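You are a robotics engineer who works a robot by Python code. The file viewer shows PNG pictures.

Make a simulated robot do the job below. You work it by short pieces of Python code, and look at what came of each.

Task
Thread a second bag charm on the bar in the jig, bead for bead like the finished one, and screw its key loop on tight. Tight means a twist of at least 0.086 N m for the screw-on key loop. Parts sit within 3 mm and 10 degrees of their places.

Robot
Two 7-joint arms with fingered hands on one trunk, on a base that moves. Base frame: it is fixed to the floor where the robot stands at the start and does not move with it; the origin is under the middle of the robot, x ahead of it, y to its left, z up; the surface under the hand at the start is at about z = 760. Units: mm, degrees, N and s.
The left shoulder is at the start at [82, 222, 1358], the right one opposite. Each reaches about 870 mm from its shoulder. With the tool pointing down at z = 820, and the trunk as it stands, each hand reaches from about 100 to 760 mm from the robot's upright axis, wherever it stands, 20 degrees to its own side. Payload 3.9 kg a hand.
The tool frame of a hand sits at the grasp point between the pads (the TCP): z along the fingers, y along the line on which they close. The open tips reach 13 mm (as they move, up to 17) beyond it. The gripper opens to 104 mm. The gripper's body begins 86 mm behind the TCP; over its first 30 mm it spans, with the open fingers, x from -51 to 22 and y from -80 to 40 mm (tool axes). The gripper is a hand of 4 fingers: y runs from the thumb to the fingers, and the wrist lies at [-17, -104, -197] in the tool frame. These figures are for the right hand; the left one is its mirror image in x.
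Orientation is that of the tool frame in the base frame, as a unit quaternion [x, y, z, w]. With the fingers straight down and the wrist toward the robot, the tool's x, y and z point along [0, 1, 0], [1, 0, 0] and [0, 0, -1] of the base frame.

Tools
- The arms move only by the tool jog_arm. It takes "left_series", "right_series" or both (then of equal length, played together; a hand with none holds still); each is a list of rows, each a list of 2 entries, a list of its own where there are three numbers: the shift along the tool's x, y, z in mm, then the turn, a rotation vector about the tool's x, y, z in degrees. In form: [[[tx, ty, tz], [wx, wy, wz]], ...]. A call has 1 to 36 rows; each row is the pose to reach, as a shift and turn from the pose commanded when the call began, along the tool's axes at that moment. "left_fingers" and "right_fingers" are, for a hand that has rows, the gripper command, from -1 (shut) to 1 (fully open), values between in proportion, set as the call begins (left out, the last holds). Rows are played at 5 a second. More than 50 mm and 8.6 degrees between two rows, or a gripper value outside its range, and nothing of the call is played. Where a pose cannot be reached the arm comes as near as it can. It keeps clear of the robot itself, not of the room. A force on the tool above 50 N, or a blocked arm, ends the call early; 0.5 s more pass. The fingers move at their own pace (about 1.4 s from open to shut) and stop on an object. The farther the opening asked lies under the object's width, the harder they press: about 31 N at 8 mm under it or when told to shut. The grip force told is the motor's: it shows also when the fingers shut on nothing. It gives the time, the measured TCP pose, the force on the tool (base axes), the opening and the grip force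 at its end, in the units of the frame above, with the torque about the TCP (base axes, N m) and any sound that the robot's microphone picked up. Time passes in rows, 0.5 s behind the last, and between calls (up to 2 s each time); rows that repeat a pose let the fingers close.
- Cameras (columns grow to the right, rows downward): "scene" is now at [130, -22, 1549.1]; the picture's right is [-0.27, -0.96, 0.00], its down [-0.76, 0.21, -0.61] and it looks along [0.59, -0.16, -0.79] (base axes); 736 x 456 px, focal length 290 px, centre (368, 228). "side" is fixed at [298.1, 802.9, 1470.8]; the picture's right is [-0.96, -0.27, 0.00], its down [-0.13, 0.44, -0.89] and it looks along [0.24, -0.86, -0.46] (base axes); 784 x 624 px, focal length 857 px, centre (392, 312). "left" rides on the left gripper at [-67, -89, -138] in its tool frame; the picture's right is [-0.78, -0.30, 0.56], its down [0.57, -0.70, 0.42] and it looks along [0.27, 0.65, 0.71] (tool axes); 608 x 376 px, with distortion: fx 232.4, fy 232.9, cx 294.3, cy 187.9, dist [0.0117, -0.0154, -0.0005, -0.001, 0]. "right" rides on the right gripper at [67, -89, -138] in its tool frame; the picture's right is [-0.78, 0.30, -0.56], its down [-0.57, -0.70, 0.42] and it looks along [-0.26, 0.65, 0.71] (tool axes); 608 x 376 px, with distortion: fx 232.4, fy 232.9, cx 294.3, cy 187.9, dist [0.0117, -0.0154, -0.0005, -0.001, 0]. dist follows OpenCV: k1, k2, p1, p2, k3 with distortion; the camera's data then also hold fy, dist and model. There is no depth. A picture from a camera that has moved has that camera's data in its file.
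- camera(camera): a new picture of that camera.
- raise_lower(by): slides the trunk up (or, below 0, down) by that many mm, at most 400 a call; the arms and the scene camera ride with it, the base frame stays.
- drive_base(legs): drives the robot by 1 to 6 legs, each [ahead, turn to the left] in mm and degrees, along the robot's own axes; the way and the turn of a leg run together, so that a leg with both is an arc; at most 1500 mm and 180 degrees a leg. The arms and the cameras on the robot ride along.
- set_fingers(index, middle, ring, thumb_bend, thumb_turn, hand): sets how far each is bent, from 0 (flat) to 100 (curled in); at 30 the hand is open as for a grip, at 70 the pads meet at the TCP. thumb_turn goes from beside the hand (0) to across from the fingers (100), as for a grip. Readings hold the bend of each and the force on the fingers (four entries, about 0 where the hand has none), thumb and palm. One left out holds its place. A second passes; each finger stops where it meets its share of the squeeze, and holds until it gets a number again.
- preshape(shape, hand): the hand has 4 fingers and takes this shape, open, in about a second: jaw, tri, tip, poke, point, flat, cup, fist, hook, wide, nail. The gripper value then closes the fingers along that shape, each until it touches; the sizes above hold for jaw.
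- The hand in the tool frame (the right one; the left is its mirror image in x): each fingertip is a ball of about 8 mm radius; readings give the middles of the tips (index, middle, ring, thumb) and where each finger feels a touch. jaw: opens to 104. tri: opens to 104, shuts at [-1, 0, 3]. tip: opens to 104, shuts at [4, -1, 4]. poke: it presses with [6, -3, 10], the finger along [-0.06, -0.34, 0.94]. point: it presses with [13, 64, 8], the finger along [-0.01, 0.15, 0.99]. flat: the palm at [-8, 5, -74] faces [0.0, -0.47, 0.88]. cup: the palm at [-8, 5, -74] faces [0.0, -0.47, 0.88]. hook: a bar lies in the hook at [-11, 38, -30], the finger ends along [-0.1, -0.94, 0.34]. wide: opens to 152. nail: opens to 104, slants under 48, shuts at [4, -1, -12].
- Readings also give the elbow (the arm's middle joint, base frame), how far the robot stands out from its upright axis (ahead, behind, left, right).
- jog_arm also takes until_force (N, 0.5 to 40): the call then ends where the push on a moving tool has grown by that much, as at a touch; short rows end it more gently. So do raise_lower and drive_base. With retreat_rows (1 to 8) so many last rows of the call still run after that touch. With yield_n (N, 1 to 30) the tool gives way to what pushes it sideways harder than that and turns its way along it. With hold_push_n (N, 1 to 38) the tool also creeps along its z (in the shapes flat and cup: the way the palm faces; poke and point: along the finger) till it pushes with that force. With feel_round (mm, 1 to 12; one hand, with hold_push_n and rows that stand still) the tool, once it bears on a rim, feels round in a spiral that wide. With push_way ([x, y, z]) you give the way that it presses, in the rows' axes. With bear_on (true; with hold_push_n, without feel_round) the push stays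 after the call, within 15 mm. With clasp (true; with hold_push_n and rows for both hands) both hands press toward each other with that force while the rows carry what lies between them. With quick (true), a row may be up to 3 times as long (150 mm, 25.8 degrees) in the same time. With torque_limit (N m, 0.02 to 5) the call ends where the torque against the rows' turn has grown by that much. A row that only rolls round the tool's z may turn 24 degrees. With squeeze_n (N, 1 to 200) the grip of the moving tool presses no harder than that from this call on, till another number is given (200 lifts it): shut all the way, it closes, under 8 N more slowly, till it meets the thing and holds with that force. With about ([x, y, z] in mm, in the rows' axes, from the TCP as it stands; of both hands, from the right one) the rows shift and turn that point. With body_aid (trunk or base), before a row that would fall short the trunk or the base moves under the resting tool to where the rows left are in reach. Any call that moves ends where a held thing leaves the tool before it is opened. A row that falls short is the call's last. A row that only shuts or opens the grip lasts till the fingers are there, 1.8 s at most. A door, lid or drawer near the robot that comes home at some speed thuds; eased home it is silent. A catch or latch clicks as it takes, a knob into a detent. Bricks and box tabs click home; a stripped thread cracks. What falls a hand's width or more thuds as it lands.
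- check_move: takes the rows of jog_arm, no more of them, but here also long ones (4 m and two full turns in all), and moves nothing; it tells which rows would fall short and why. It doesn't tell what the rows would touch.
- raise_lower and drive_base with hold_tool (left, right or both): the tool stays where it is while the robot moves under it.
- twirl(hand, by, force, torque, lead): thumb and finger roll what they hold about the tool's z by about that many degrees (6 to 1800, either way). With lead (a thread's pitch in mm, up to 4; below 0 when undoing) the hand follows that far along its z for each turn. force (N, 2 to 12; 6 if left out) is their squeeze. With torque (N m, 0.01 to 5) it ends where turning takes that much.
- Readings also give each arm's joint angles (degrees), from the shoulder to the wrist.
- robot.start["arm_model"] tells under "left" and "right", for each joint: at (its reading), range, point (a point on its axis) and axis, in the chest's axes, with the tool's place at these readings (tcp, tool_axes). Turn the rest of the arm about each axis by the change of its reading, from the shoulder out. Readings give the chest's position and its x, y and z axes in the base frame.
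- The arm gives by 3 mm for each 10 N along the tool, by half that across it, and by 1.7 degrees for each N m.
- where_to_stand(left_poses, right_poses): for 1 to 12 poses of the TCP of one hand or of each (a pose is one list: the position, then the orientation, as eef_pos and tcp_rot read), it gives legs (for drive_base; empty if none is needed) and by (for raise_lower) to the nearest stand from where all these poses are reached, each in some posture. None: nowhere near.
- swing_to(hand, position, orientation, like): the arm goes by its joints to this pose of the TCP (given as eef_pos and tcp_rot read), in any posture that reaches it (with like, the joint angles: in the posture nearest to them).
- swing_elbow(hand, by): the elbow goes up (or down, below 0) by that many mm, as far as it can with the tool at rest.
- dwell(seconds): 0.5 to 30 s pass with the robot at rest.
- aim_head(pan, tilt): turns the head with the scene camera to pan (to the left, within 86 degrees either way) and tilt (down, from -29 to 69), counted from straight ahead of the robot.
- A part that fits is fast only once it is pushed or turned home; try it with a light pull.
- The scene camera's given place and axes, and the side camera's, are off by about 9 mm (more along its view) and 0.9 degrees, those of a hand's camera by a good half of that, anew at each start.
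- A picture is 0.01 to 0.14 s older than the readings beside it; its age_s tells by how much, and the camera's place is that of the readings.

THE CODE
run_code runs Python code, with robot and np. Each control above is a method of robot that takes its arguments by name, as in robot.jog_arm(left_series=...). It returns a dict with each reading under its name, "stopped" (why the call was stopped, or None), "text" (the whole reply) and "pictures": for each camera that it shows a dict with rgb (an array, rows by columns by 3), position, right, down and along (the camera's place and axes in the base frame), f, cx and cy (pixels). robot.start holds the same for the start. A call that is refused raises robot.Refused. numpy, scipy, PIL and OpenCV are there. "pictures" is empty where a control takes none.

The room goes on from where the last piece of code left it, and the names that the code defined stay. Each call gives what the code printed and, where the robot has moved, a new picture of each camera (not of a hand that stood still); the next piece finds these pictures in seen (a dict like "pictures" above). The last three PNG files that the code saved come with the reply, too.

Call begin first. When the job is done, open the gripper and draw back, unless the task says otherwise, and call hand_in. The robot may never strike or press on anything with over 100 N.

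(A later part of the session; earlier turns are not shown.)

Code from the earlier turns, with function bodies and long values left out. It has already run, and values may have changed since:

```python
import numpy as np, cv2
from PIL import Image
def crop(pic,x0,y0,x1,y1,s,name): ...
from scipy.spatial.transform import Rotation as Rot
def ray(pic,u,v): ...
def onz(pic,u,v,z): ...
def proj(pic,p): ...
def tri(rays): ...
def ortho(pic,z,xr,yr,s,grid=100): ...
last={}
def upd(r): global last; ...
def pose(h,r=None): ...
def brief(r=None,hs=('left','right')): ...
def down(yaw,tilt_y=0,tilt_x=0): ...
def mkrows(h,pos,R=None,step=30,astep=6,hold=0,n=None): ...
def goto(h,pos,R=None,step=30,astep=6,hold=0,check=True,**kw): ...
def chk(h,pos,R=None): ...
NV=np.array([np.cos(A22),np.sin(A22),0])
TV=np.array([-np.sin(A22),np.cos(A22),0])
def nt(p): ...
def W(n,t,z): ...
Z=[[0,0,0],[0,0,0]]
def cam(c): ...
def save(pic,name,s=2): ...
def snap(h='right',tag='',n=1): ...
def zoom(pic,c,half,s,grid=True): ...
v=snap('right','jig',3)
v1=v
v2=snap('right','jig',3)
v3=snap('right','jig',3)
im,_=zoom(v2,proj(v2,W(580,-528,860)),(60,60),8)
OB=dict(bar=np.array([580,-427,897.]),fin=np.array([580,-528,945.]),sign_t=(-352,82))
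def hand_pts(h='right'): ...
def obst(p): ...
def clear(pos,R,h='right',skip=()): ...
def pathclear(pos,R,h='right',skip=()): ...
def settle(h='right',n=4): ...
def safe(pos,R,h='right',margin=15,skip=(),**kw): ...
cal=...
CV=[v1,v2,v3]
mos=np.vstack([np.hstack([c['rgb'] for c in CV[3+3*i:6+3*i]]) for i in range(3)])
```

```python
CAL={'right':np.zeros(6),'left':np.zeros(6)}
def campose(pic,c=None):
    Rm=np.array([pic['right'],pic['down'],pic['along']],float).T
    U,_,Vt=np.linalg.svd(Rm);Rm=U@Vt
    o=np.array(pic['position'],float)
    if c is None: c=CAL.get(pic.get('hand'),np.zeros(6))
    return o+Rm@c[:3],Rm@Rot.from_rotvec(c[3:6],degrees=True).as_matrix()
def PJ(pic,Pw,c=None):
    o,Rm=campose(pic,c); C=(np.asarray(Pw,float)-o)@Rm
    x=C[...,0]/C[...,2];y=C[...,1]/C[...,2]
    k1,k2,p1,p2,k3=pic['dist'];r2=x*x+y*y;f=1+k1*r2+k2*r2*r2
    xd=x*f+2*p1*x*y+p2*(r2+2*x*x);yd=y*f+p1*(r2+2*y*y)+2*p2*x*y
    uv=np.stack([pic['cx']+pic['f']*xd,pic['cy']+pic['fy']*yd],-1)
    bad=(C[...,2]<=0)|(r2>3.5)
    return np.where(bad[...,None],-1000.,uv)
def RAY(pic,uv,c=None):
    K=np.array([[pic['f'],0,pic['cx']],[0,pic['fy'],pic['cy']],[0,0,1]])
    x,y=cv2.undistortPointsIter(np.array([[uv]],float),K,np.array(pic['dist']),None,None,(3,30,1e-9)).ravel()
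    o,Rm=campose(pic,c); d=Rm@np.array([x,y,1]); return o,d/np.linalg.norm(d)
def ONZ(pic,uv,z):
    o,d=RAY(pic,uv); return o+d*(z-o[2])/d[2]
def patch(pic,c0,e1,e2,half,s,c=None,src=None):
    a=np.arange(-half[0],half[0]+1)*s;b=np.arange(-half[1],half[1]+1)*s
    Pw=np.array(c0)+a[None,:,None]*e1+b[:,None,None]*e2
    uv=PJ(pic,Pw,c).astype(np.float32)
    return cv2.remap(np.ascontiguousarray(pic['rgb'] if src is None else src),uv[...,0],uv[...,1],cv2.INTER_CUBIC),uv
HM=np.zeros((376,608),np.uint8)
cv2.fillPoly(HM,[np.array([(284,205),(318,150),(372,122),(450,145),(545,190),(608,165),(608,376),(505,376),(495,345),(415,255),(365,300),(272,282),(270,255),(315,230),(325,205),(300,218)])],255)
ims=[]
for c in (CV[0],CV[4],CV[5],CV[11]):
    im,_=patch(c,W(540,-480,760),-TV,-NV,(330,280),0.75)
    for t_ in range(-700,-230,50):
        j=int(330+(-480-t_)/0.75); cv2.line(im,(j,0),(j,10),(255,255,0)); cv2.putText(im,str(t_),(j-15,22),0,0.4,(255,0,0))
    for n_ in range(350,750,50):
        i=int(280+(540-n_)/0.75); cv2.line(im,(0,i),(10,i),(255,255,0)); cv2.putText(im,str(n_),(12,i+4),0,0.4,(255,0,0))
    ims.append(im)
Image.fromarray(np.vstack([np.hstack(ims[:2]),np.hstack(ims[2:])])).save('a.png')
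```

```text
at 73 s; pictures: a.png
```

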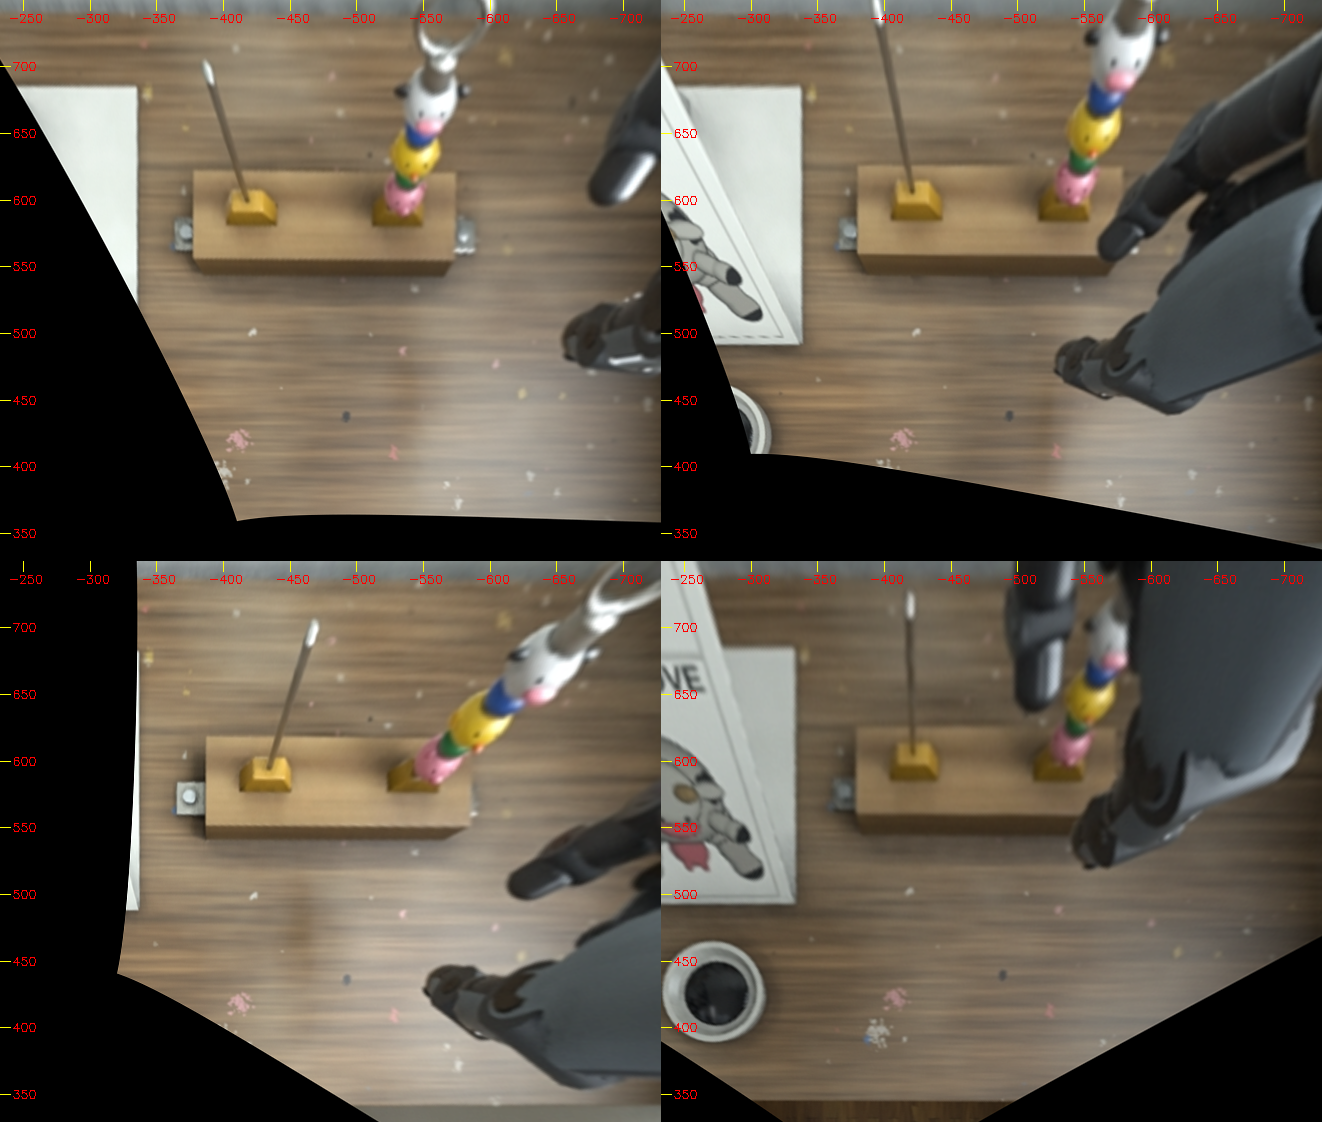

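```python
from scipy.optimize import least_squares
fp=[(253,332),(403,351),(346,416),(239,439),(393,452),(473,363),(455,470),(397,483),(408,502),(500,489),(148,93),(187,73),(265,104),(325,111),(369,154),(387,324),(280,386),(364,339),(505,252),(238,496)]
FE=np.array([W(540-(i-280)*0.75,-480-(j-330)*0.75,760) for j,i in fp])
def hp(im,s=8):
    f=np.log(im.astype(np.float32)+10); return cv2.GaussianBlur(f,(0,0),1.0)-cv2.GaussianBlur(f,(0,0),s)
def okuv(uv,mask=HM):
    if uv[...,0].min()<2 or uv[...,0].max()>605 or uv[...,1].min()<2 or uv[...,1].max()>373: return False
    return mask[uv[...,1].astype(int),uv[...,0].astype(int)].max()==0
def subpk(S):
    i,j=np.unravel_index(S.argmax(),S.shape)
    if not(0<i<S.shape[0]-1 and 0<j<S.shape[1]-1): return None
    N=S[i-1:i+2,j-1:j+2]; g=np.array([N[1,2]-N[1,0],N[2,1]-N[0,1]])/2
    H=np.array([[N[1,2]+N[1,0]-2*N[1,1],(N[2,2]+N[0,0]-N[0,2]-N[2,0])/4],[0,N[2,1]+N[0,1]-2*N[1,1]]]);H[1,0]=H[0,1]
    d=-np.linalg.solve(H,g)
    if np.abs(d).max()>1.5: return None
    return np.array([j,i])+d,S.max()
def track(views,FE,ref,srch=12,th=0.75,e1=-TV,e2=-NV,hw=16,mask=HM,s=0.5):
    obs=[]
    for k,Pf in enumerate(FE):
        rv=ref[k] if isinstance(ref,list) else ref
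        T,_=patch(rv,Pf,e1,e2,(hw+srch,hw+srch),s);T=hp(T)[srch:-srch,srch:-srch]
        for vi,vw in enumerate(views):
            I,uv=patch(vw,Pf,e1,e2,(hw+srch,hw+srch),s)
            if not okuv(uv[srch:-srch,srch:-srch],mask): continue
            pk=subpk(cv2.matchTemplate(hp(I),T,cv2.TM_CCOEFF_NORMED))
            if pk is None or pk[1]<th: continue
            d=(pk[0]-srch)*s
            obs.append((vi,k,PJ(vw,Pf+d[0]*e1+d[1]*e2),pk[1]))
    return obs
def bundle(views,FE,obs,h='right'):
    nf=len(FE)
    def res(x):
        c=x[:6];z=x[6];F=np.c_[x[7:].reshape(-1,2),np.full(nf,z)]
        rr=np.concatenate([PJ(views[vi],F[k],c)-uv for vi,k,uv,_ in obs])
        return np.r_[rr,c[:3]/6*0.2,c[3:]/0.6*0.2,(x[7:]-FE[:,:2].ravel())*1e-3]
    x0=np.r_[CAL[h],FE[0,2],FE[:,:2].ravel()]
    s=least_squares(res,x0,loss='soft_l1',f_scale=0.3)
    rr=s.fun[:2*len(obs)].reshape(-1,2)
    cov=np.linalg.inv(s.jac.T@s.jac)*np.mean(rr**2)
    print('cal',s.x[:6],'z',round(s.x[6],2),'sd',np.sqrt(np.diag(cov))[:7],'rms',np.sqrt(np.mean(rr**2)),'n',len(obs))
    for vi in range(len(views)):
        m=[i for i,o in enumerate(obs) if o[0]==vi]
        if m: print('  view',vi,len(m),rr[m].mean(0),rr[m].std(0))
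    return s.x[:6],np.c_[s.x[7:].reshape(-1,2),np.full(nf,s.x[6])]
obs=track(CV,FE,CV[0])
c,FE2=bundle(CV,FE,obs)
CAL['right']=c
obs=track(CV,FE2,CV[0],srch=5)
c,FE2=bundle(CV,FE2,obs)
CAL['right']=c
```

```text
cal [-4.79  1.77 -5.55  0.03  0.39  0.28] z 759.05 sd [0.93 0.69 0.54 0.11 0.14 0.1  0.69] rms 0.6093159728282196 n 149
  view 0 18 [-0.12 -0.06] [0.36 0.27]
  view 1 12 [0.63 0.06] [0.29 0.16]
  view 2 10 [-0.33  0.56] [0.2  0.17]
  view 3 8 [ 0.41 -1.18] [0.67 0.74]
  view 4 14 [-1.2   0.62] [0.55 0.27]
  view 5 15 [0.06 0.03] [0.29 0.17]
  view 6 14 [ 0.19 -0.49] [0.36 0.18]
  view 7 15 [-0.33  0.68] [0.52 0.24]
  view 8 12 [-0.12 -0.29] [0.17 0.19]
  view 9 11 [ 0.96 -0.34] [0.58 0.32]
  view 10 9 [-0.37 -0.2 ] [0.15 0.24]
  view 11 11 [ 0.38 -0.02] [0.15 0.22]
cal [-4.97  1.52 -5.56 -0.01  0.41  0.25] z 758.91 sd [0.78 0.62 0.46 0.1  0.12 0.09 0.58] rms 0.5857659958395246 n 161
  view 0 20 [ 0.04 -0.1 ] [0.43 0.26]
  view 1 12 [0.63 0.06] [0.3  0.13]
  view 2 11 [-0.39  0.59] [0.31 0.23]
  view 3 8 [ 0.17 -1.37] [0.26 0.47]
  view 4 15 [-1.11  0.63] [0.57 0.28]
  view 5 16 [0.05 0.05] [0.26 0.2 ]
  view 6 14 [ 0.07 -0.47] [0.16 0.16]
  view 7 14 [-0.3  0.7] [0.4  0.23]
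  view 8 14 [-0.06 -0.27] [0.22 0.18]
  view 9 12 [ 1.06 -0.24] [0.49 0.15]
  view 10 11 [-0.38 -0.08] [0.32 0.34]
  view 11 14 [0.37 0.05] [0.29 0.2 ]
at 73 s; pictures: none, as the robot has not moved
```

```python
def bundle2(views,FE,obs,h='right',sp=0.5,sr=0.2,spx=0.15,fixcal=False):
    nf=len(FE);nv=len(views)
    byv={vi:[(k,uv) for v_,k,uv,_ in obs if v_==vi] for vi in range(nv)}
    def res(x):
        c=x[:6];z=x[6];F=np.c_[x[7:7+2*nf].reshape(-1,2),np.full(nf,z)];D=x[7+2*nf:].reshape(-1,6)
        rr=[(PJ(views[vi],F[[k for k,_ in o]],c+D[vi])-np.array([uv for _,uv in o])).ravel()/spx for vi,o in byv.items() if o]
        pr=(c-CAL[h])/0.01 if fixcal else np.r_[c[:3]/6,c[3:]/0.6]
        return np.r_[np.concatenate(rr),pr,(x[7:7+2*nf]-FE[:,:2].ravel())*1e-2,(D/np.r_[[sp]*3,[sr]*3]).ravel()]
    x0=np.r_[CAL[h],FE[0,2],FE[:,:2].ravel(),np.zeros(6*nv)]
    s=least_squares(res,x0,loss='soft_l1',f_scale=2)
    rr=s.fun[:2*len(obs)]*spx
    cov=np.linalg.inv(s.jac.T@s.jac)
    print('cal',s.x[:6],'z',round(s.x[6],2),'sd',np.sqrt(np.diag(cov))[:7],'rms',np.sqrt(np.mean(rr**2)),'med',np.median(np.abs(rr)),'n',len(obs))
    D=s.x[7+2*nf:].reshape(-1,6);print(D)
    for vi in range(nv): views[vi]['c']=s.x[:6]+D[vi]
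    return s.x[:6],np.c_[s.x[7:7+2*nf].reshape(-1,2),np.full(nf,s.x[6])]
def campose(pic,c=None):
    Rm=np.array([pic['right'],pic['down'],pic['along']],float).T
    U,_,Vt=np.linalg.svd(Rm);Rm=U@Vt
    o=np.array(pic['position'],float)
    if c is None: c=pic['c'] if 'c' in pic else CAL.get(pic.get('hand'),np.zeros(6))
    return o+Rm@c[:3],Rm@Rot.from_rotvec(c[3:6],degrees=True).as_matrix()
c,FE2=bundle2(CV,FE2,obs);CAL['right']=c
obs=track(CV,FE2,CV[0],srch=4,th=0.8)
c,FE2=bundle2(CV,FE2,obs);CAL['right']=c
# bar strips
ims=[]
for vw in CV:
    o,_=campose(vw); b=W(578,-423,850); d=b-o; d[2]=0; d/=np.linalg.norm(d); e1=np.array([d[1],-d[0],0])
    im,uv=patch(vw,b,e1,np.array([0,0,-1.]),(50,330),0.2)
    cv2.line(im,(50,0),(50,20),(255,0,0))
    for z_ in range(790,915,10):
        i=int(330+(850-z_)/0.2); cv2.line(im,(0,i),(8,i),(255,255,0)); cv2.putText(im,str(z_),(8,i+4),0,0.3,(255,0,0))
    ims.append(im)
Image.fromarray(np.hstack(ims)).save('a.png')
```

```text
cal [-5.19  0.83 -4.94 -0.2   0.56  0.17] z 758.48 sd [0.66 0.67 0.89 0.14 0.12 0.14 1.13] rms 0.19316954970142627 med 0.06419763146126911 n 161
[[-0.45 -0.32  0.51 -0.01  0.01 -0.03]
 [ 0.62  0.07 -0.34  0.02  0.1  -0.08]
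 [-0.08  0.28  0.04 -0.12 -0.03  0.07]
 [ 0.02 -0.52  1.05  0.14  0.03 -0.04]
 [-0.9  -0.04 -0.49 -0.05 -0.01  0.04]
 [ 0.12  0.04 -0.12  0.1   0.    0.06]
 [ 0.37  0.17  0.14  0.13 -0.07  0.06]
 [-0.28  0.38 -0.83 -0.11  0.01 -0.12]
 [ 0.2  -0.33  0.42 -0.01 -0.06  0.17]
 [ 0.92  0.37  0.47  0.03  0.01 -0.06]
 [-0.56  0.35 -0.08 -0.04 -0.04 -0.06]
 [-0.01 -0.51 -0.74 -0.09  0.1   0.02]]
cal [-5.02  0.88 -5.14 -0.18  0.5   0.11] z 758.74 sd [0.66 0.67 0.88 0.14 0.12 0.14 1.12] rms 0.1480509559690978 med 0.059315343656450636 n 161
[[-0.5  -0.36  0.64 -0.01  0.01 -0.03]
 [ 0.69  0.03 -0.35  0.    0.09 -0.08]
 [-0.15  0.11 -0.03 -0.16 -0.02  0.06]
 [-0.01 -0.46  0.97  0.14  0.01 -0.05]
 [-1.04  0.16 -0.47 -0.04 -0.04  0.03]
 [ 0.07 -0.06 -0.03  0.06  0.04  0.06]
 [ 0.52  0.08  0.14  0.13 -0.06  0.01]
 [-0.17  0.34 -0.93 -0.1   0.02 -0.11]
 [ 0.18 -0.22  0.46 -0.01 -0.06  0.16]
 [ 0.8   0.45  0.44  0.06  0.04 -0.04]
 [-0.49  0.35 -0.11 -0.02 -0.06 -0.04]
 [ 0.   -0.42 -0.78 -0.08  0.09  0.05]]
at 73 s; pictures: a.png
```

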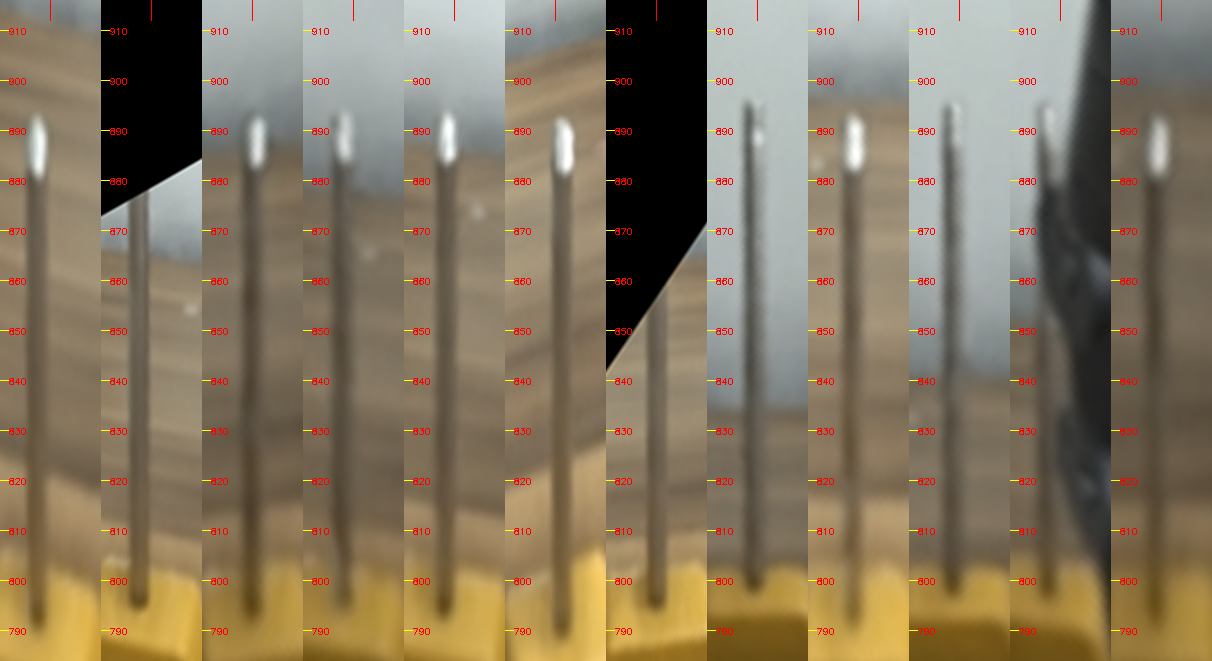

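```python
def barprof(vw,b,z0,z1,s=0.1,hw=70):
    o,_=campose(vw); d=b-o; d[2]=0; d/=np.linalg.norm(d); e1=np.array([d[1],-d[0],0])
    c0=np.array([b[0],b[1],(z0+z1)/2])
    im,uv=patch(vw,c0,e1,np.array([0,0,-1.]),(hw,int((z1-z0)/2/s)),s,src=vw['rgb'].astype(np.float32))
    return im.mean(0),e1,okuv(uv)
def baredges(vw,b,z0,z1):
    pr,e1,ok=barprof(vw,b,z0,z1)
    if not ok: return None
    g=np.linalg.norm(cv2.GaussianBlur(np.gradient(pr,axis=0),(1,0),0,sigmaY=2),axis=1)
    x=(np.arange(len(g))-70)*0.1
    L=np.where((x>-3.0)&(x<-1.1))[0];Rr=np.where((x>1.1)&(x<3.0))[0]
    l=L[g[L].argmax()];r_=Rr[g[Rr].argmax()]
    return x[l],x[r_],g[l],g[r_],e1
man={0:-2.5,1:-2.4,2:0.5,3:-1.9,4:-1.6,5:1.6,6:0.1,7:-0.6,8:-0.8,9:-1.0,11:-0.8}
b=W(578,-423,850);A=[];y=[]
for i,x in man.items():
    _,e1,_=barprof(CV[i],b,800,810);A.append(e1[:2]);y.append(x)
s=np.linalg.lstsq(np.array(A),np.array(y),rcond=None)[0];print(s,np.array(A)@s-y)
b[:2]+=s;print(nt(b))
for z0,z1 in [(796,802),(805,825),(825,850),(850,876)]:
    A=[];y=[];wd=[]
    for i,vw in enumerate(CV):
        e=baredges(vw,b,z0,z1)
        if e is None or min(e[2],e[3])<0.5: continue
        A.append(e[4][:2]);y.append((e[0]+e[1])/2);wd.append(e[1]-e[0])
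    s=np.linalg.lstsq(np.array(A),np.array(y),rcond=None)[0]
    print(z0,z1,nt(b+np.r_[s,0]),'res',np.array(A)@s-y,'w',np.array(wd))
BAR=b.copy()
ims=[]
for vw in [CV[i] for i in (0,1,4,5,6,7,8,11)]:
    o,_=campose(vw); f=W(576,-532,850); d=f-o; d[2]=0; d/=np.linalg.norm(d); e1=np.array([d[1],-d[0],0])
    im,uv=patch(vw,f+[0,0,10],e1,np.array([0,0,-1.]),(90,340),0.25)
    cv2.line(im,(90,0),(90,680),(255,0,0))
    for z_ in range(780,945,10):
        i=int(340+(860-z_)/0.25); cv2.line(im,(0,i),(8,i),(255,255,0)); cv2.putText(im,str(z_),(8,i+4),0,0.3,(255,0,0))
    ims.append(im)
Image.fromarray(np.hstack(ims)).save('a.png')
```

```text
[-6.35  3.31] [-0.08  0.12 -0.23  0.08 -0.35 -0.13  0.18  0.17 -0.    0.2   0.03]
[ 570.87 -422.31  850.  ]
796 802 [ 572.33 -422.16  850.  ] res [ 0.02 -0.39  0.16  0.13 -0.44  0.4   0.08  0.02] w [3.5 4.6 3.6 2.4 3.1 4.3 2.8 3.3]
805 825 [ 571.42 -422.1   850.  ] res [-0.05 -0.02  0.12  0.08 -0.3  -0.17 -0.08 -0.13 -0.05  0.4   0.2 ] w [3.6 3.9 3.4 3.2 3.4 3.6 3.8 4.  3.3 3.6 3.4]
825 850 [ 571.55 -421.93  850.  ] res [-0.07 -0.11  0.03  0.34 -0.49 -0.22 -0.15  0.18  0.23  0.23] w [3.8 3.8 3.4 3.6 3.9 3.5 3.9 3.5 3.6 3.6]
850 876 [ 571.66 -421.96  850.  ] res [-0.06 -0.05  0.19 -0.49 -0.18 -0.13  0.12  0.27  0.31] w [4.1 3.4 4.  4.  3.4 3.7 3.7 3.6 3.7]
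at 73 s; pictures: a.png
```

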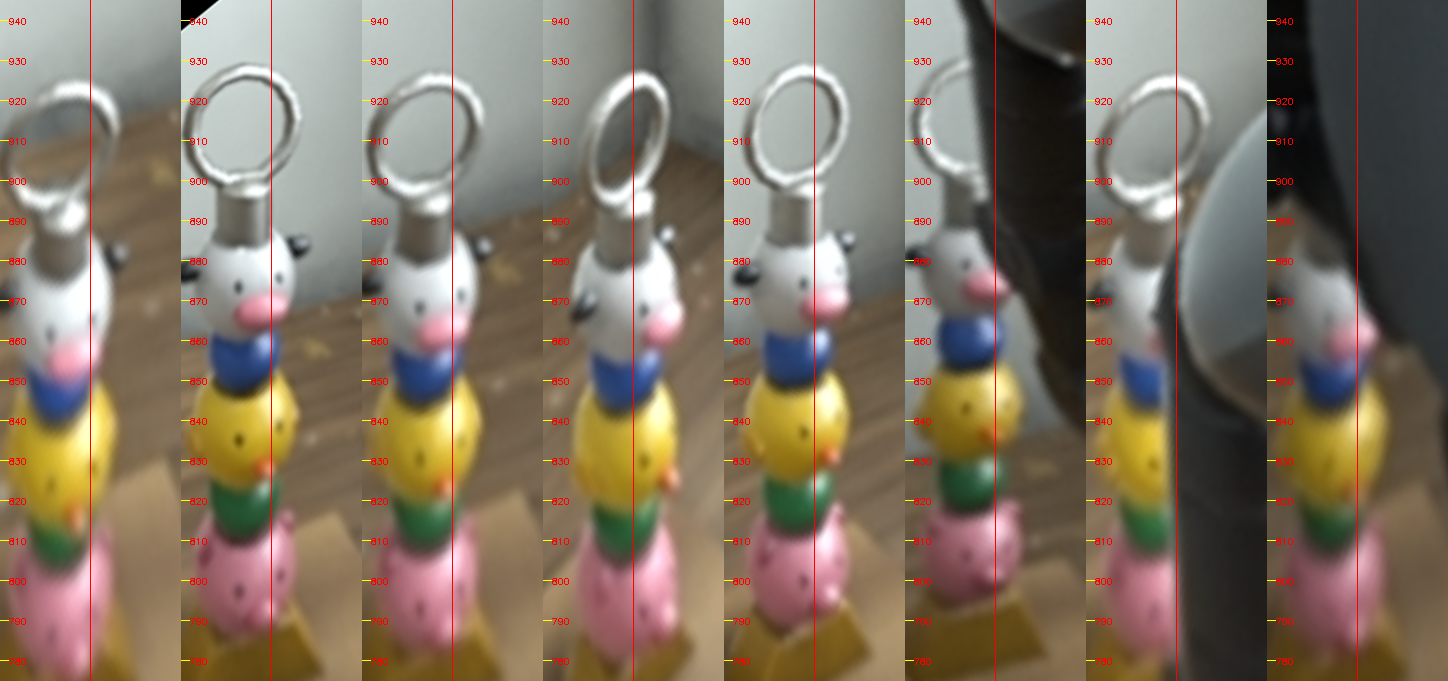

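```python
BAR=W(571.5,-422.0,0); FIN=W(571.5,-524.0,0)
def strip(vw,f,zc,half,s,marks=True,step=5):
    o,_=campose(vw); d=f-o; d[2]=0; d/=np.linalg.norm(d); e1=np.array([d[1],-d[0],0])
    im,uv=patch(vw,np.array([f[0],f[1],zc]),e1,np.array([0,0,-1.]),half,s)
    if marks:
        cv2.line(im,(half[0],0),(half[0],15),(255,0,0));cv2.line(im,(half[0],2*half[1]-15),(half[0],2*half[1]),(255,0,0))
        for z_ in range(int(np.ceil((zc-half[1]*s)/step))*step,int(zc+half[1]*s),step):
            i=int(half[1]+(zc-z_)/s); cv2.line(im,(0,i),(8,i),(255,255,0)); cv2.putText(im,str(z_),(8,i+4),0,0.3,(255,0,0))
    return im
Image.fromarray(np.hstack([strip(CV[i],FIN,865,(110,400),0.2) for i in (1,4,5,6,7)])).save('a.png')
Image.fromarray(np.hstack([strip(CV[i],BAR,892,(70,150),0.1,step=2) for i in (0,2,3,4,5,7,8,9,11)])).save('b.png')
for i in (1,4,5,6,7):
    o,_=campose(CV[i]); d=nt(o)-nt(FIN+[0,0,870]); print(i,d,np.degrees(np.arctan2(d[1],d[0])),np.degrees(np.arctan2(d[2],np.hypot(d[0],d[1]))))
```

```text
1 [-160.38   62.41  105.64] 158.7375372983219 31.54468263515531
4 [-179.64   67.28  164.75] 159.46871068445935 40.6582911234406
5 [-126.76  142.63  159.29] 131.62946428764837 39.853359900236995
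6 [-178.86  126.12  115.77] 144.8114820721202 27.877374519400515
7 [-255.24  110.3    88.41] 156.6277613982063 17.639332732254474
at 73 s; pictures: a.png, b.png
```

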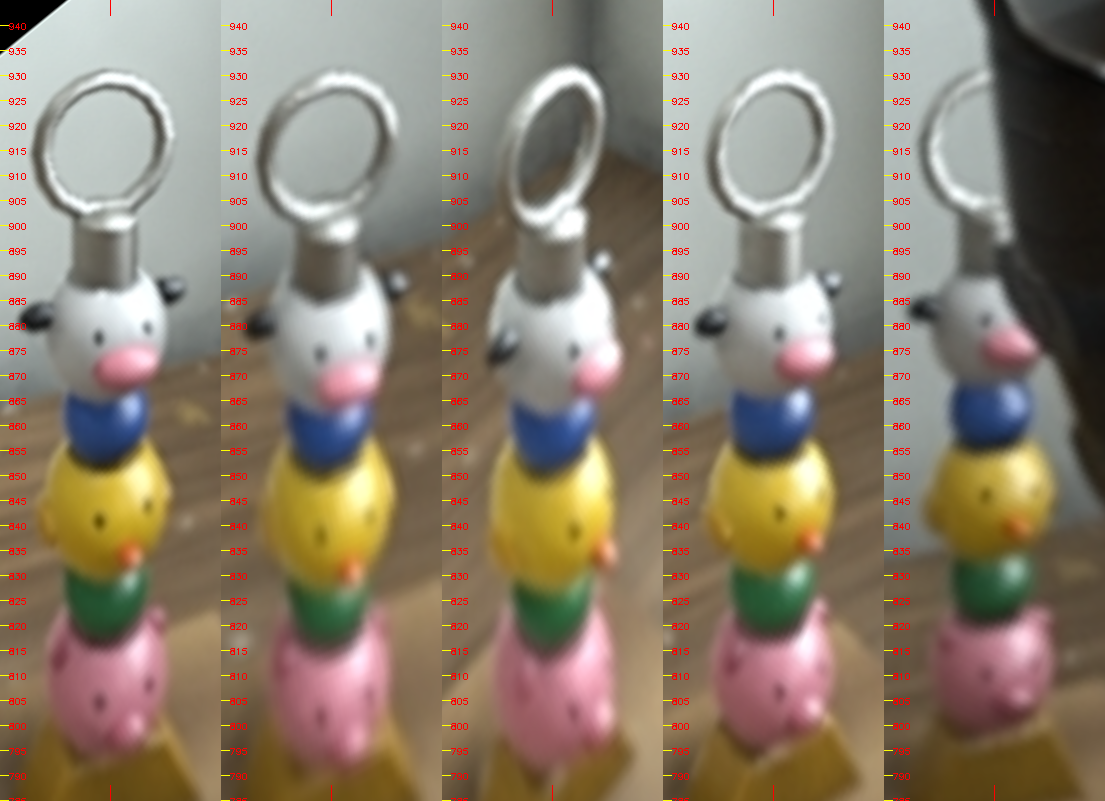

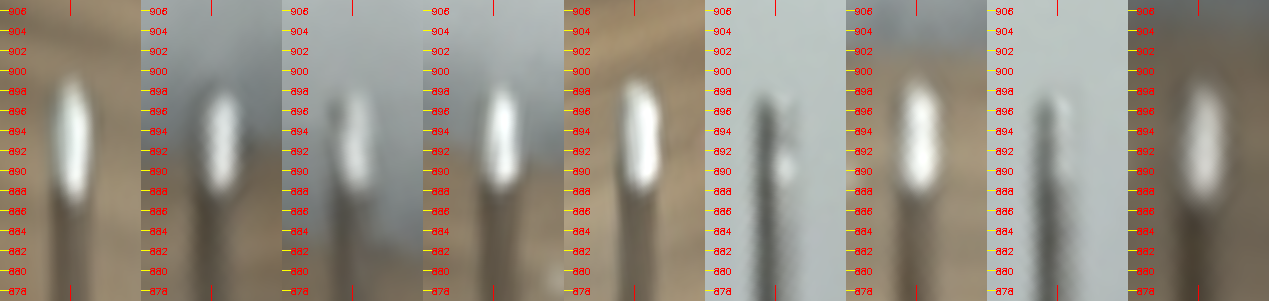

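```python
OB['bar']=np.array([571.5,-422,897.5]);OB['fin']=np.array([571.5,-524,932.]);OB['sign_t']=(-340,85)
def rel(p):
    x,y,hd=last['robot x, y, heading']
    return Rot.from_euler('z',hd,degrees=True).apply(p)+np.array([x,y,0])
def heading(): return last['robot x, y, heading'][2]
safe(rel([450,-240,1000]),down(heading()),step=25,hold=1)
r=upd(robot.swing_elbow(hand='right',by=1160-last['right_elbow'][2]))
brief()
r=upd(robot.drive_base(legs=[[0,20-heading()]]))
r=upd(robot.aim_head(pan=-20,tilt=50))
brief()
print(nt(pose('right')[0]))
```

```text
t 77.8 stopped None base [-0.1, 0.2, -32.0] chest z 1354.5
  left [530.8, -132.7, 1090.6] [0.875, 0.485, 0.0, 0.0] F [-0.6, -0.1, 0.7] T [0.03, -0.01, 0.05] open 103.3 grip 0.1
     joints [24.6, 57.9, -39.9, 131.4, 27.8, -81.8, 63.0] elbow [405.8, 274.3, 1217.6]
  right [252.9, -443.2, 999.0] [0.874, 0.487, -0.001, -0.002] F [-0.6, -0.5, 0.0] T [0.02, 0.0, 0.03] open 34.6 grip 0.1
     joints [-10.1, 51.2, -24.7, 133.8, 12.8, -68.6, 47.9] elbow [-192.1, -399.1, 1161.2]
t 81.8 stopped None base [2.6, -1.2, 20.2] chest z 1354.9
  left [429.7, 337.5, 1090.4] [0.573, 0.82, 0.0, 0.0] F [-0.6, 0.3, 0.1] T [0.01, -0.01, -0.02] open 103.3 grip 0.0
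     joints [24.6, 57.8, -39.9, 131.4, 27.8, -81.9, 63.0] elbow [28.3, 488.3, 1215.9]
  right [505.7, -71.6, 998.8] [0.571, 0.821, -0.001, -0.001] F [0.0, 0.6, -0.8] T [0.01, 0.02, -0.01] open 34.6 grip 0.0
     joints [-9.9, 51.3, -24.9, 133.7, 12.7, -68.6, 48.1] elbow [201.6, -395.8, 1161.3]
[495.7  123.05 998.8 ]
at 82 s; pictures: scene, right, left, side
```

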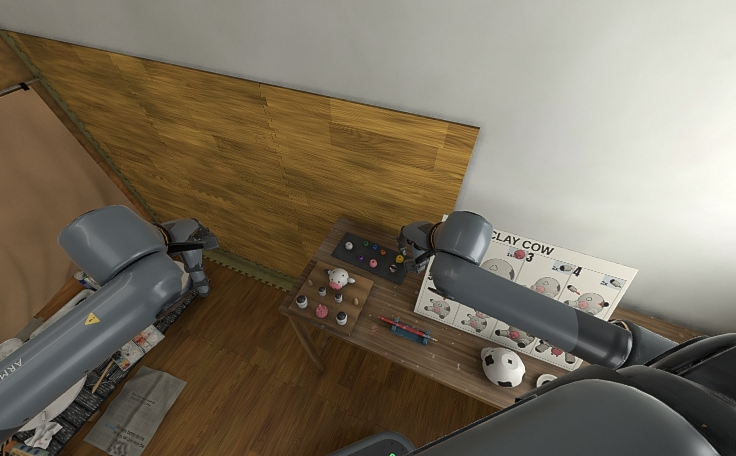

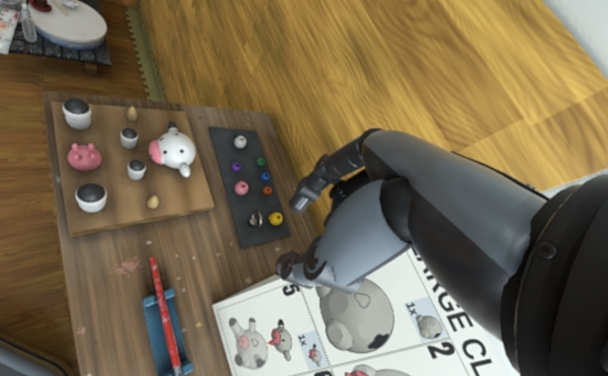

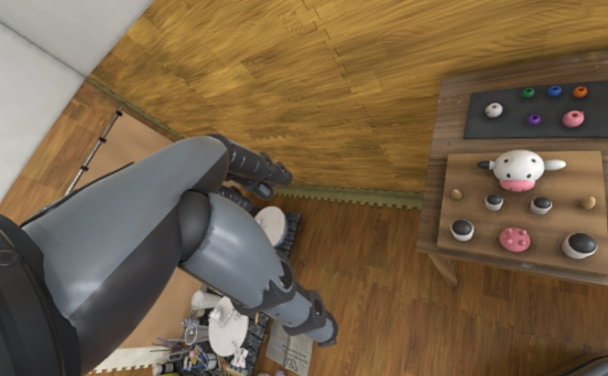

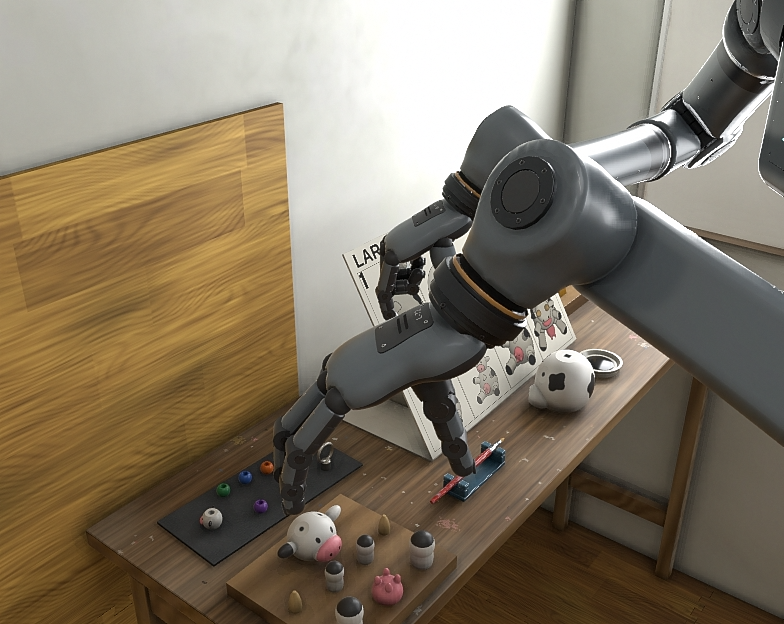

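```python
def forearm_clear(h='right'):
    p,R=pose(h); w=p+R.apply([-17*(1 if h=='right' else -1),-104,-197]); e=np.array(last[h+'_elbow'])
    return round(min(obst(nt(w+(e-w)*s))['sign'] for s in np.linspace(0,1,12))-55)
MV=[]
for n_,t_,z_,yw,ty,tx in [(600,210,900,-10,0,0),(610,230,850,-22,0,0),(630,280,850,-5,0,0),(600,200,850,-45,0,0),(600,300,850,20,0,0)]:
    pos=W(n_,t_,z_);R=down(yw,ty,tx)
    print(pathclear(pos,R))
    safe(pos,R,step=25,astep=5,hold=3); settle(n=3)
    MV.append(snap('right','mat',3))
    print(nt(pose('right')[0]),nt(np.array(last['right_elbow'])),forearm_clear(),last['right_joint angles'],last['chest position'][2])
Image.fromarray(np.vstack([np.hstack([MV[0]['rgb'],MV[1]['rgb']]),np.hstack([MV[2]['rgb'],MV[3]['rgb']])])).save('a.png')
save(MV[1],'b.png');save(MV[4],'c.png')
```

```text
{'sign': 55, 'back': 73, 'cowhead': 117}
[599.21 208.55 899.3 ] [ 353.25 -143.95 1104.  ] 126 [13.3, 28.7, -33.4, 91.3, -3.2, -71.7, 70.4] 1353.7
{'back': 66, 'table': 74, 'cowhead': 74}
[610.18 230.78 850.6 ] [ 346.75  -89.96 1103.5 ] 124 [19.5, 19.9, -35.0, 73.2, -9.9, -71.1, 83.2] 1353.7
{'back': 41, 'cowhead': 68, 'table': 74}
!! goto right err [-0.62  2.49  1.4 ] 0.37 None
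[628.57 281.89 851.4 ] [ 366.64  -65.52 1118.5 ] 114 [26.7, 20.4, -37.7, 64.8, -1.9, -58.0, 69.2] 1353.7
{'back': 42, 'sign': 47, 'cowhead': 67}
!! goto right err [ 2.37 -0.67 -0.7 ] 0.62 None
[602.37 199.91 849.2 ] [ 327.31  -76.02 1094.  ] 134 [18.8, 14.8, -30.8, 70.9, -15.0, -83.8, 98.6] 1353.9
{'sign': 47, 'cowhead': 51, 'back': 68}
[599.65 300.62 849.4 ] [ 384.68  -88.01 1125.9 ] 104 [26.5, 26.8, -44.2, 71.2, 11.3, -47.4, 48.9] 1353.6
at 97 s; pictures: scene, right, side, a.png, b.png, c.png
```

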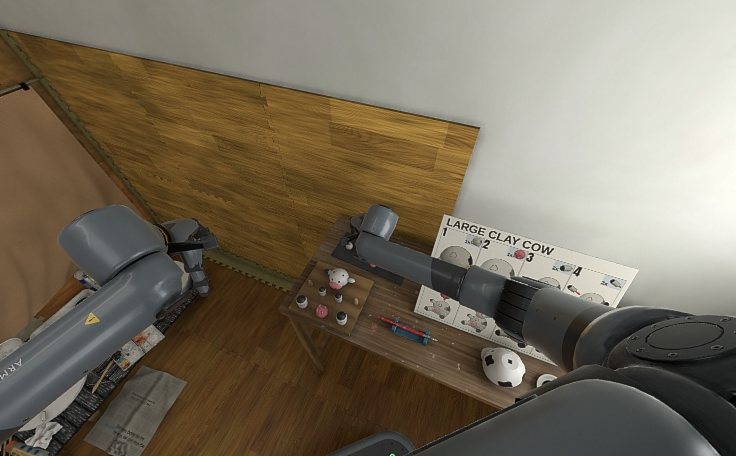

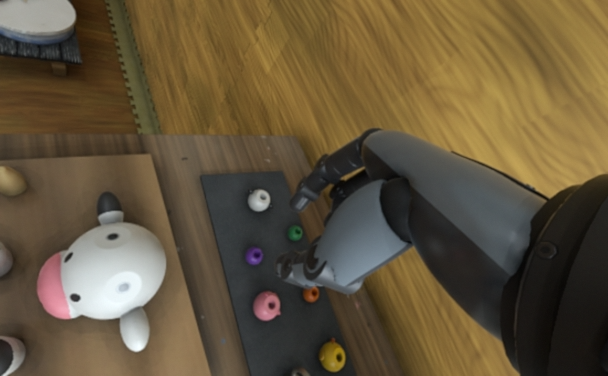

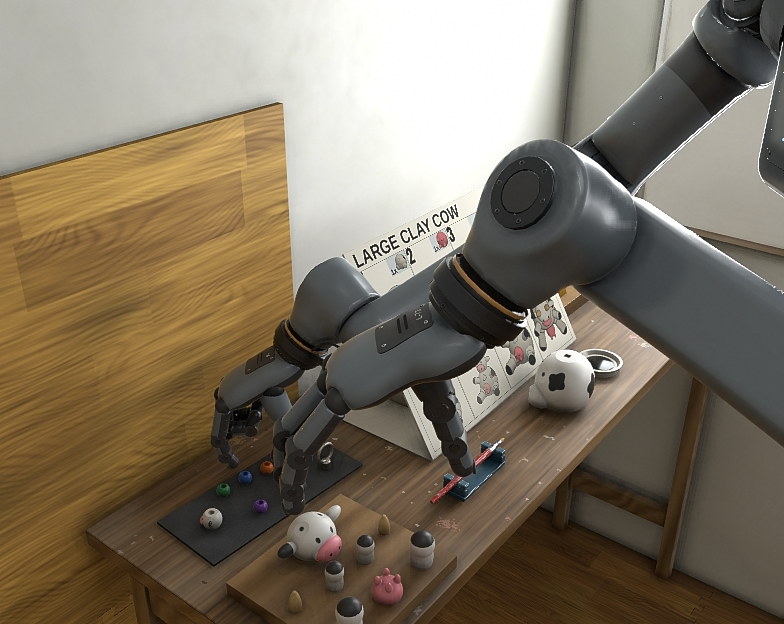

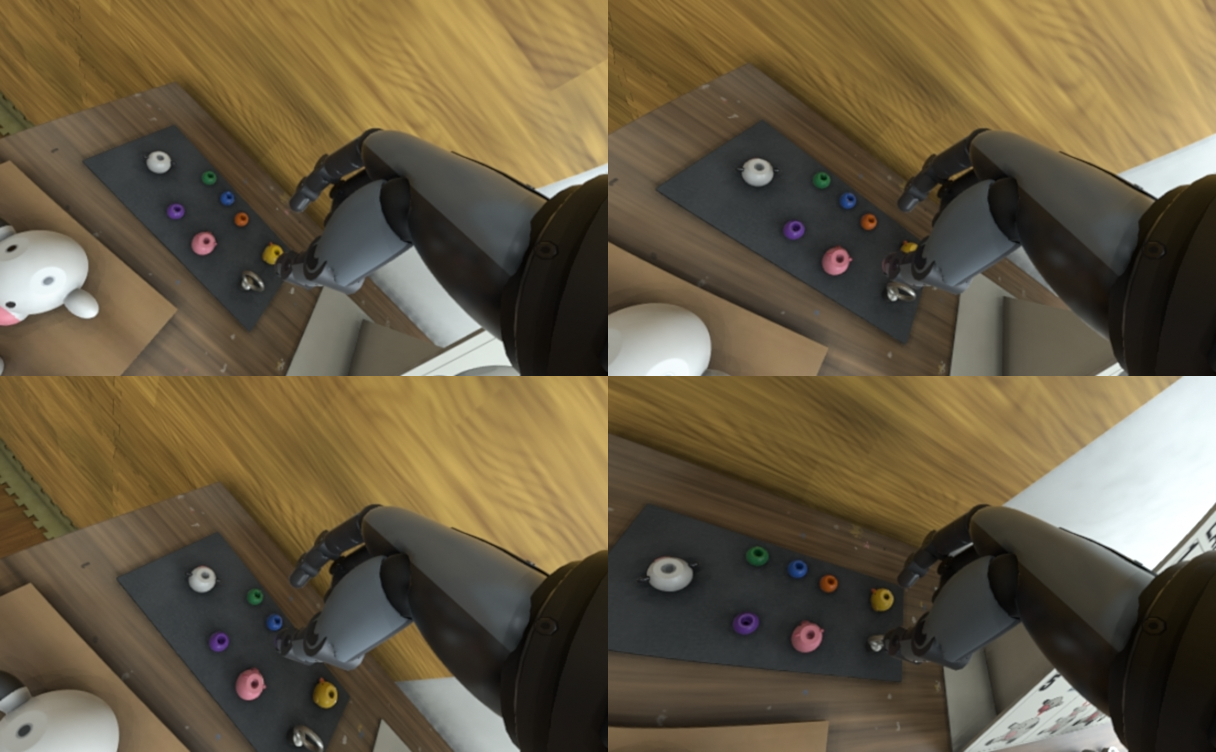

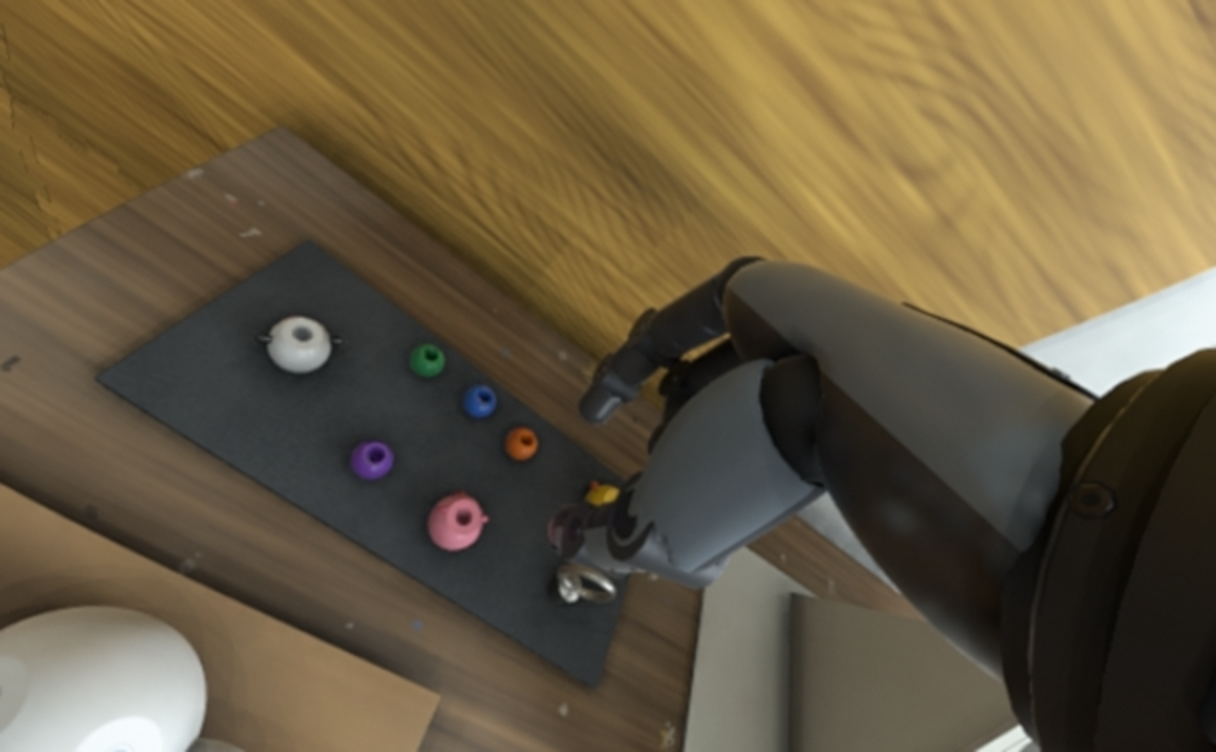

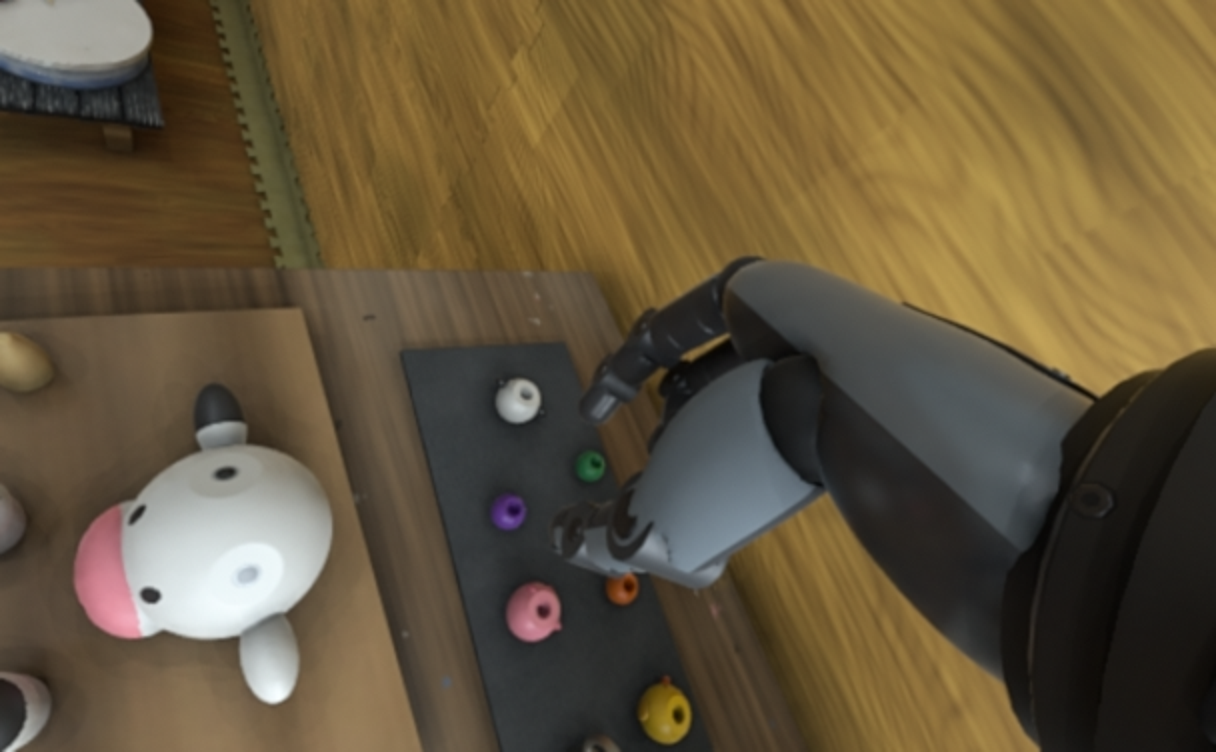

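```python
def basis(vw,c0):
    o,_=campose(vw); d=np.array(c0)-o; D=np.linalg.norm(d); d/=D
    e1=np.cross(d,[0,0,1]); e1/=np.linalg.norm(e1); e2=np.cross(d,e1)
    return o,d,D,e1,e2
def circ(vw,c0,r0,rng=2.5,fixr=False,mask=HM,angs=None,iters=3,chan=None):
    c0=np.array(c0,float);src=vw['rgb'].astype(np.float32)
    if chan is not None: src=chan(src)
    for it in range(iters):
        o,d,D,e1,e2=basis(vw,c0)
        th=np.radians(np.arange(0,360,4.) if angs is None else angs); rs=np.arange(r0-rng,r0+rng+1e-6,0.1)
        Pw=c0+rs[None,:,None]*(np.cos(th)[:,None,None]*e1+np.sin(th)[:,None,None]*e2)
        uv=PJ(vw,Pw).astype(np.float32)
        I=cv2.remap(src,uv[...,0],uv[...,1],cv2.INTER_CUBIC).reshape(len(th),len(rs),-1)
        from scipy.ndimage import gaussian_filter1d as gf
        g=np.linalg.norm(gf(I,2.5,axis=1,order=1,mode='nearest'),axis=2)
        j=g.argmax(1);ok=(j>1)&(j<len(rs)-2)&(g.max(1)>0.5)
        ok&=np.array([okuv(uv[i],mask) for i in range(len(th))])
        if ok.sum()<20: return None
        x=rs[j][ok]*np.cos(th[ok]);y=rs[j][ok]*np.sin(th[ok])
        f=lambda p:np.hypot(x-p[0],y-p[1])-(r0 if fixr else p[2])
        s=least_squares(f,[0,0,r0],loss='cauchy',f_scale=0.15)
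        pts=c0+x[:,None]*e1+y[:,None]*e2
        c0=c0+s.x[0]*e1+s.x[1]*e2
        if not fixr: r0=s.x[2]
        rng=max(1.2,rng*0.6)
    return dict(c=c0,r=r0,D=D,uv=PJ(vw,c0),n=int((np.abs(s.fun)<0.25).sum()),pts=pts,ang=r0/D)
def sview(vw,c0,half=20,s=0.15,fit=None,gain=1.0):
    o,d,D,e1,e2=basis(vw,c0);hw=int(half/s)
    im,_=patch(vw,c0,e1,e2,(hw,hw),s)
    im=np.clip(im*gain,0,255).astype(np.uint8)
    if fit is not None:
        for p in fit['pts']:
            q=o+(p-o)*D/((p-o)@d)-c0; cv2.circle(im,(int(round(hw+q@e1/s)),int(round(hw+q@e2/s))),1,(0,255,255),-1)
    return im
px={'white':(299.5,345),'green':(427,361),'blue':(479,401),'orange':(521,444),'purple':(371,460),'pink':(457,523)}
BD={k:ONZ(MV[1],np.array(v_)/2-0.25,772 if k in('white','pink') else 769) for k,v_ in px.items()}
BD['yellow']=ONZ(MV[4],np.array([665,712])/2-0.25,772)
RB={k:(12. if k in('white','pink','yellow') else 8.3) for k in BD}
for rep in range(2):
  FIT={}
  for k in BD:
    F=[(vw,circ(vw,BD[k],RB[k],3)) for vw in MV]; F=[(vw,f) for vw,f in F if f and f['n']>40]
    p,e=tri([RAY(vw,f['uv']) for vw,f in F]); BD[k]=p; FIT[k]=F
    if rep: print(k,nt(p),e,[round(f['ang']*np.linalg.norm(p-campose(vw)[0]),2) for vw,f in F],[f['n'] for vw,f in F])
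rows=[np.hstack([sview(vw,BD[k],gain=1.4) for vw in MV]) for k in ('pink','yellow','white','green')]
Image.fromarray(np.vstack(rows)).save('a.png')
```

```text
white [625.94 356.04 768.11] [0.6, 1.0, 0.9, 1.2, 0.5] [np.float64(12.4), np.float64(12.52), np.float64(12.64), np.float64(12.45), np.float64(12.61)] [52, 62, 53, 68, 57]
green [657.86 307.02 766.95] [0.6, 1.1, 1.0, 1.4, 0.8] [np.float64(8.65), np.float64(8.71), np.float64(8.61), np.float64(8.68), np.float64(8.82)] [61, 61, 52, 73, 49]
blue [653.23 272.15 769.58] [0.7, 1.1, 1.5] [np.float64(8.46), np.float64(8.6), np.float64(8.39)] [48, 49, 66]
orange [645.38 240.44 769.21] [0.5, 1.2, 1.3] [np.float64(8.44), np.float64(8.61), np.float64(8.53)] [47, 52, 50]
purple [595.41 300.3  770.21] [0.8, 1.1, 0.3] [np.float64(8.33), np.float64(8.41), np.float64(8.33)] [43, 49, 53]
pink [589.68 253.37 771.95] [0.7, 1.2, 1.0, 1.5, 0.8] [np.float64(12.15), np.float64(12.23), np.float64(12.35), np.float64(12.19), np.float64(12.28)] [56, 65, 68, 65, 64]
yellow [640.49 177.16 769.46] [1.1, 0.8, 1.5] [np.float64(12.72), np.float64(12.67), np.float64(12.68)] [49, 49, 53]
at 97 s; pictures: a.png
```

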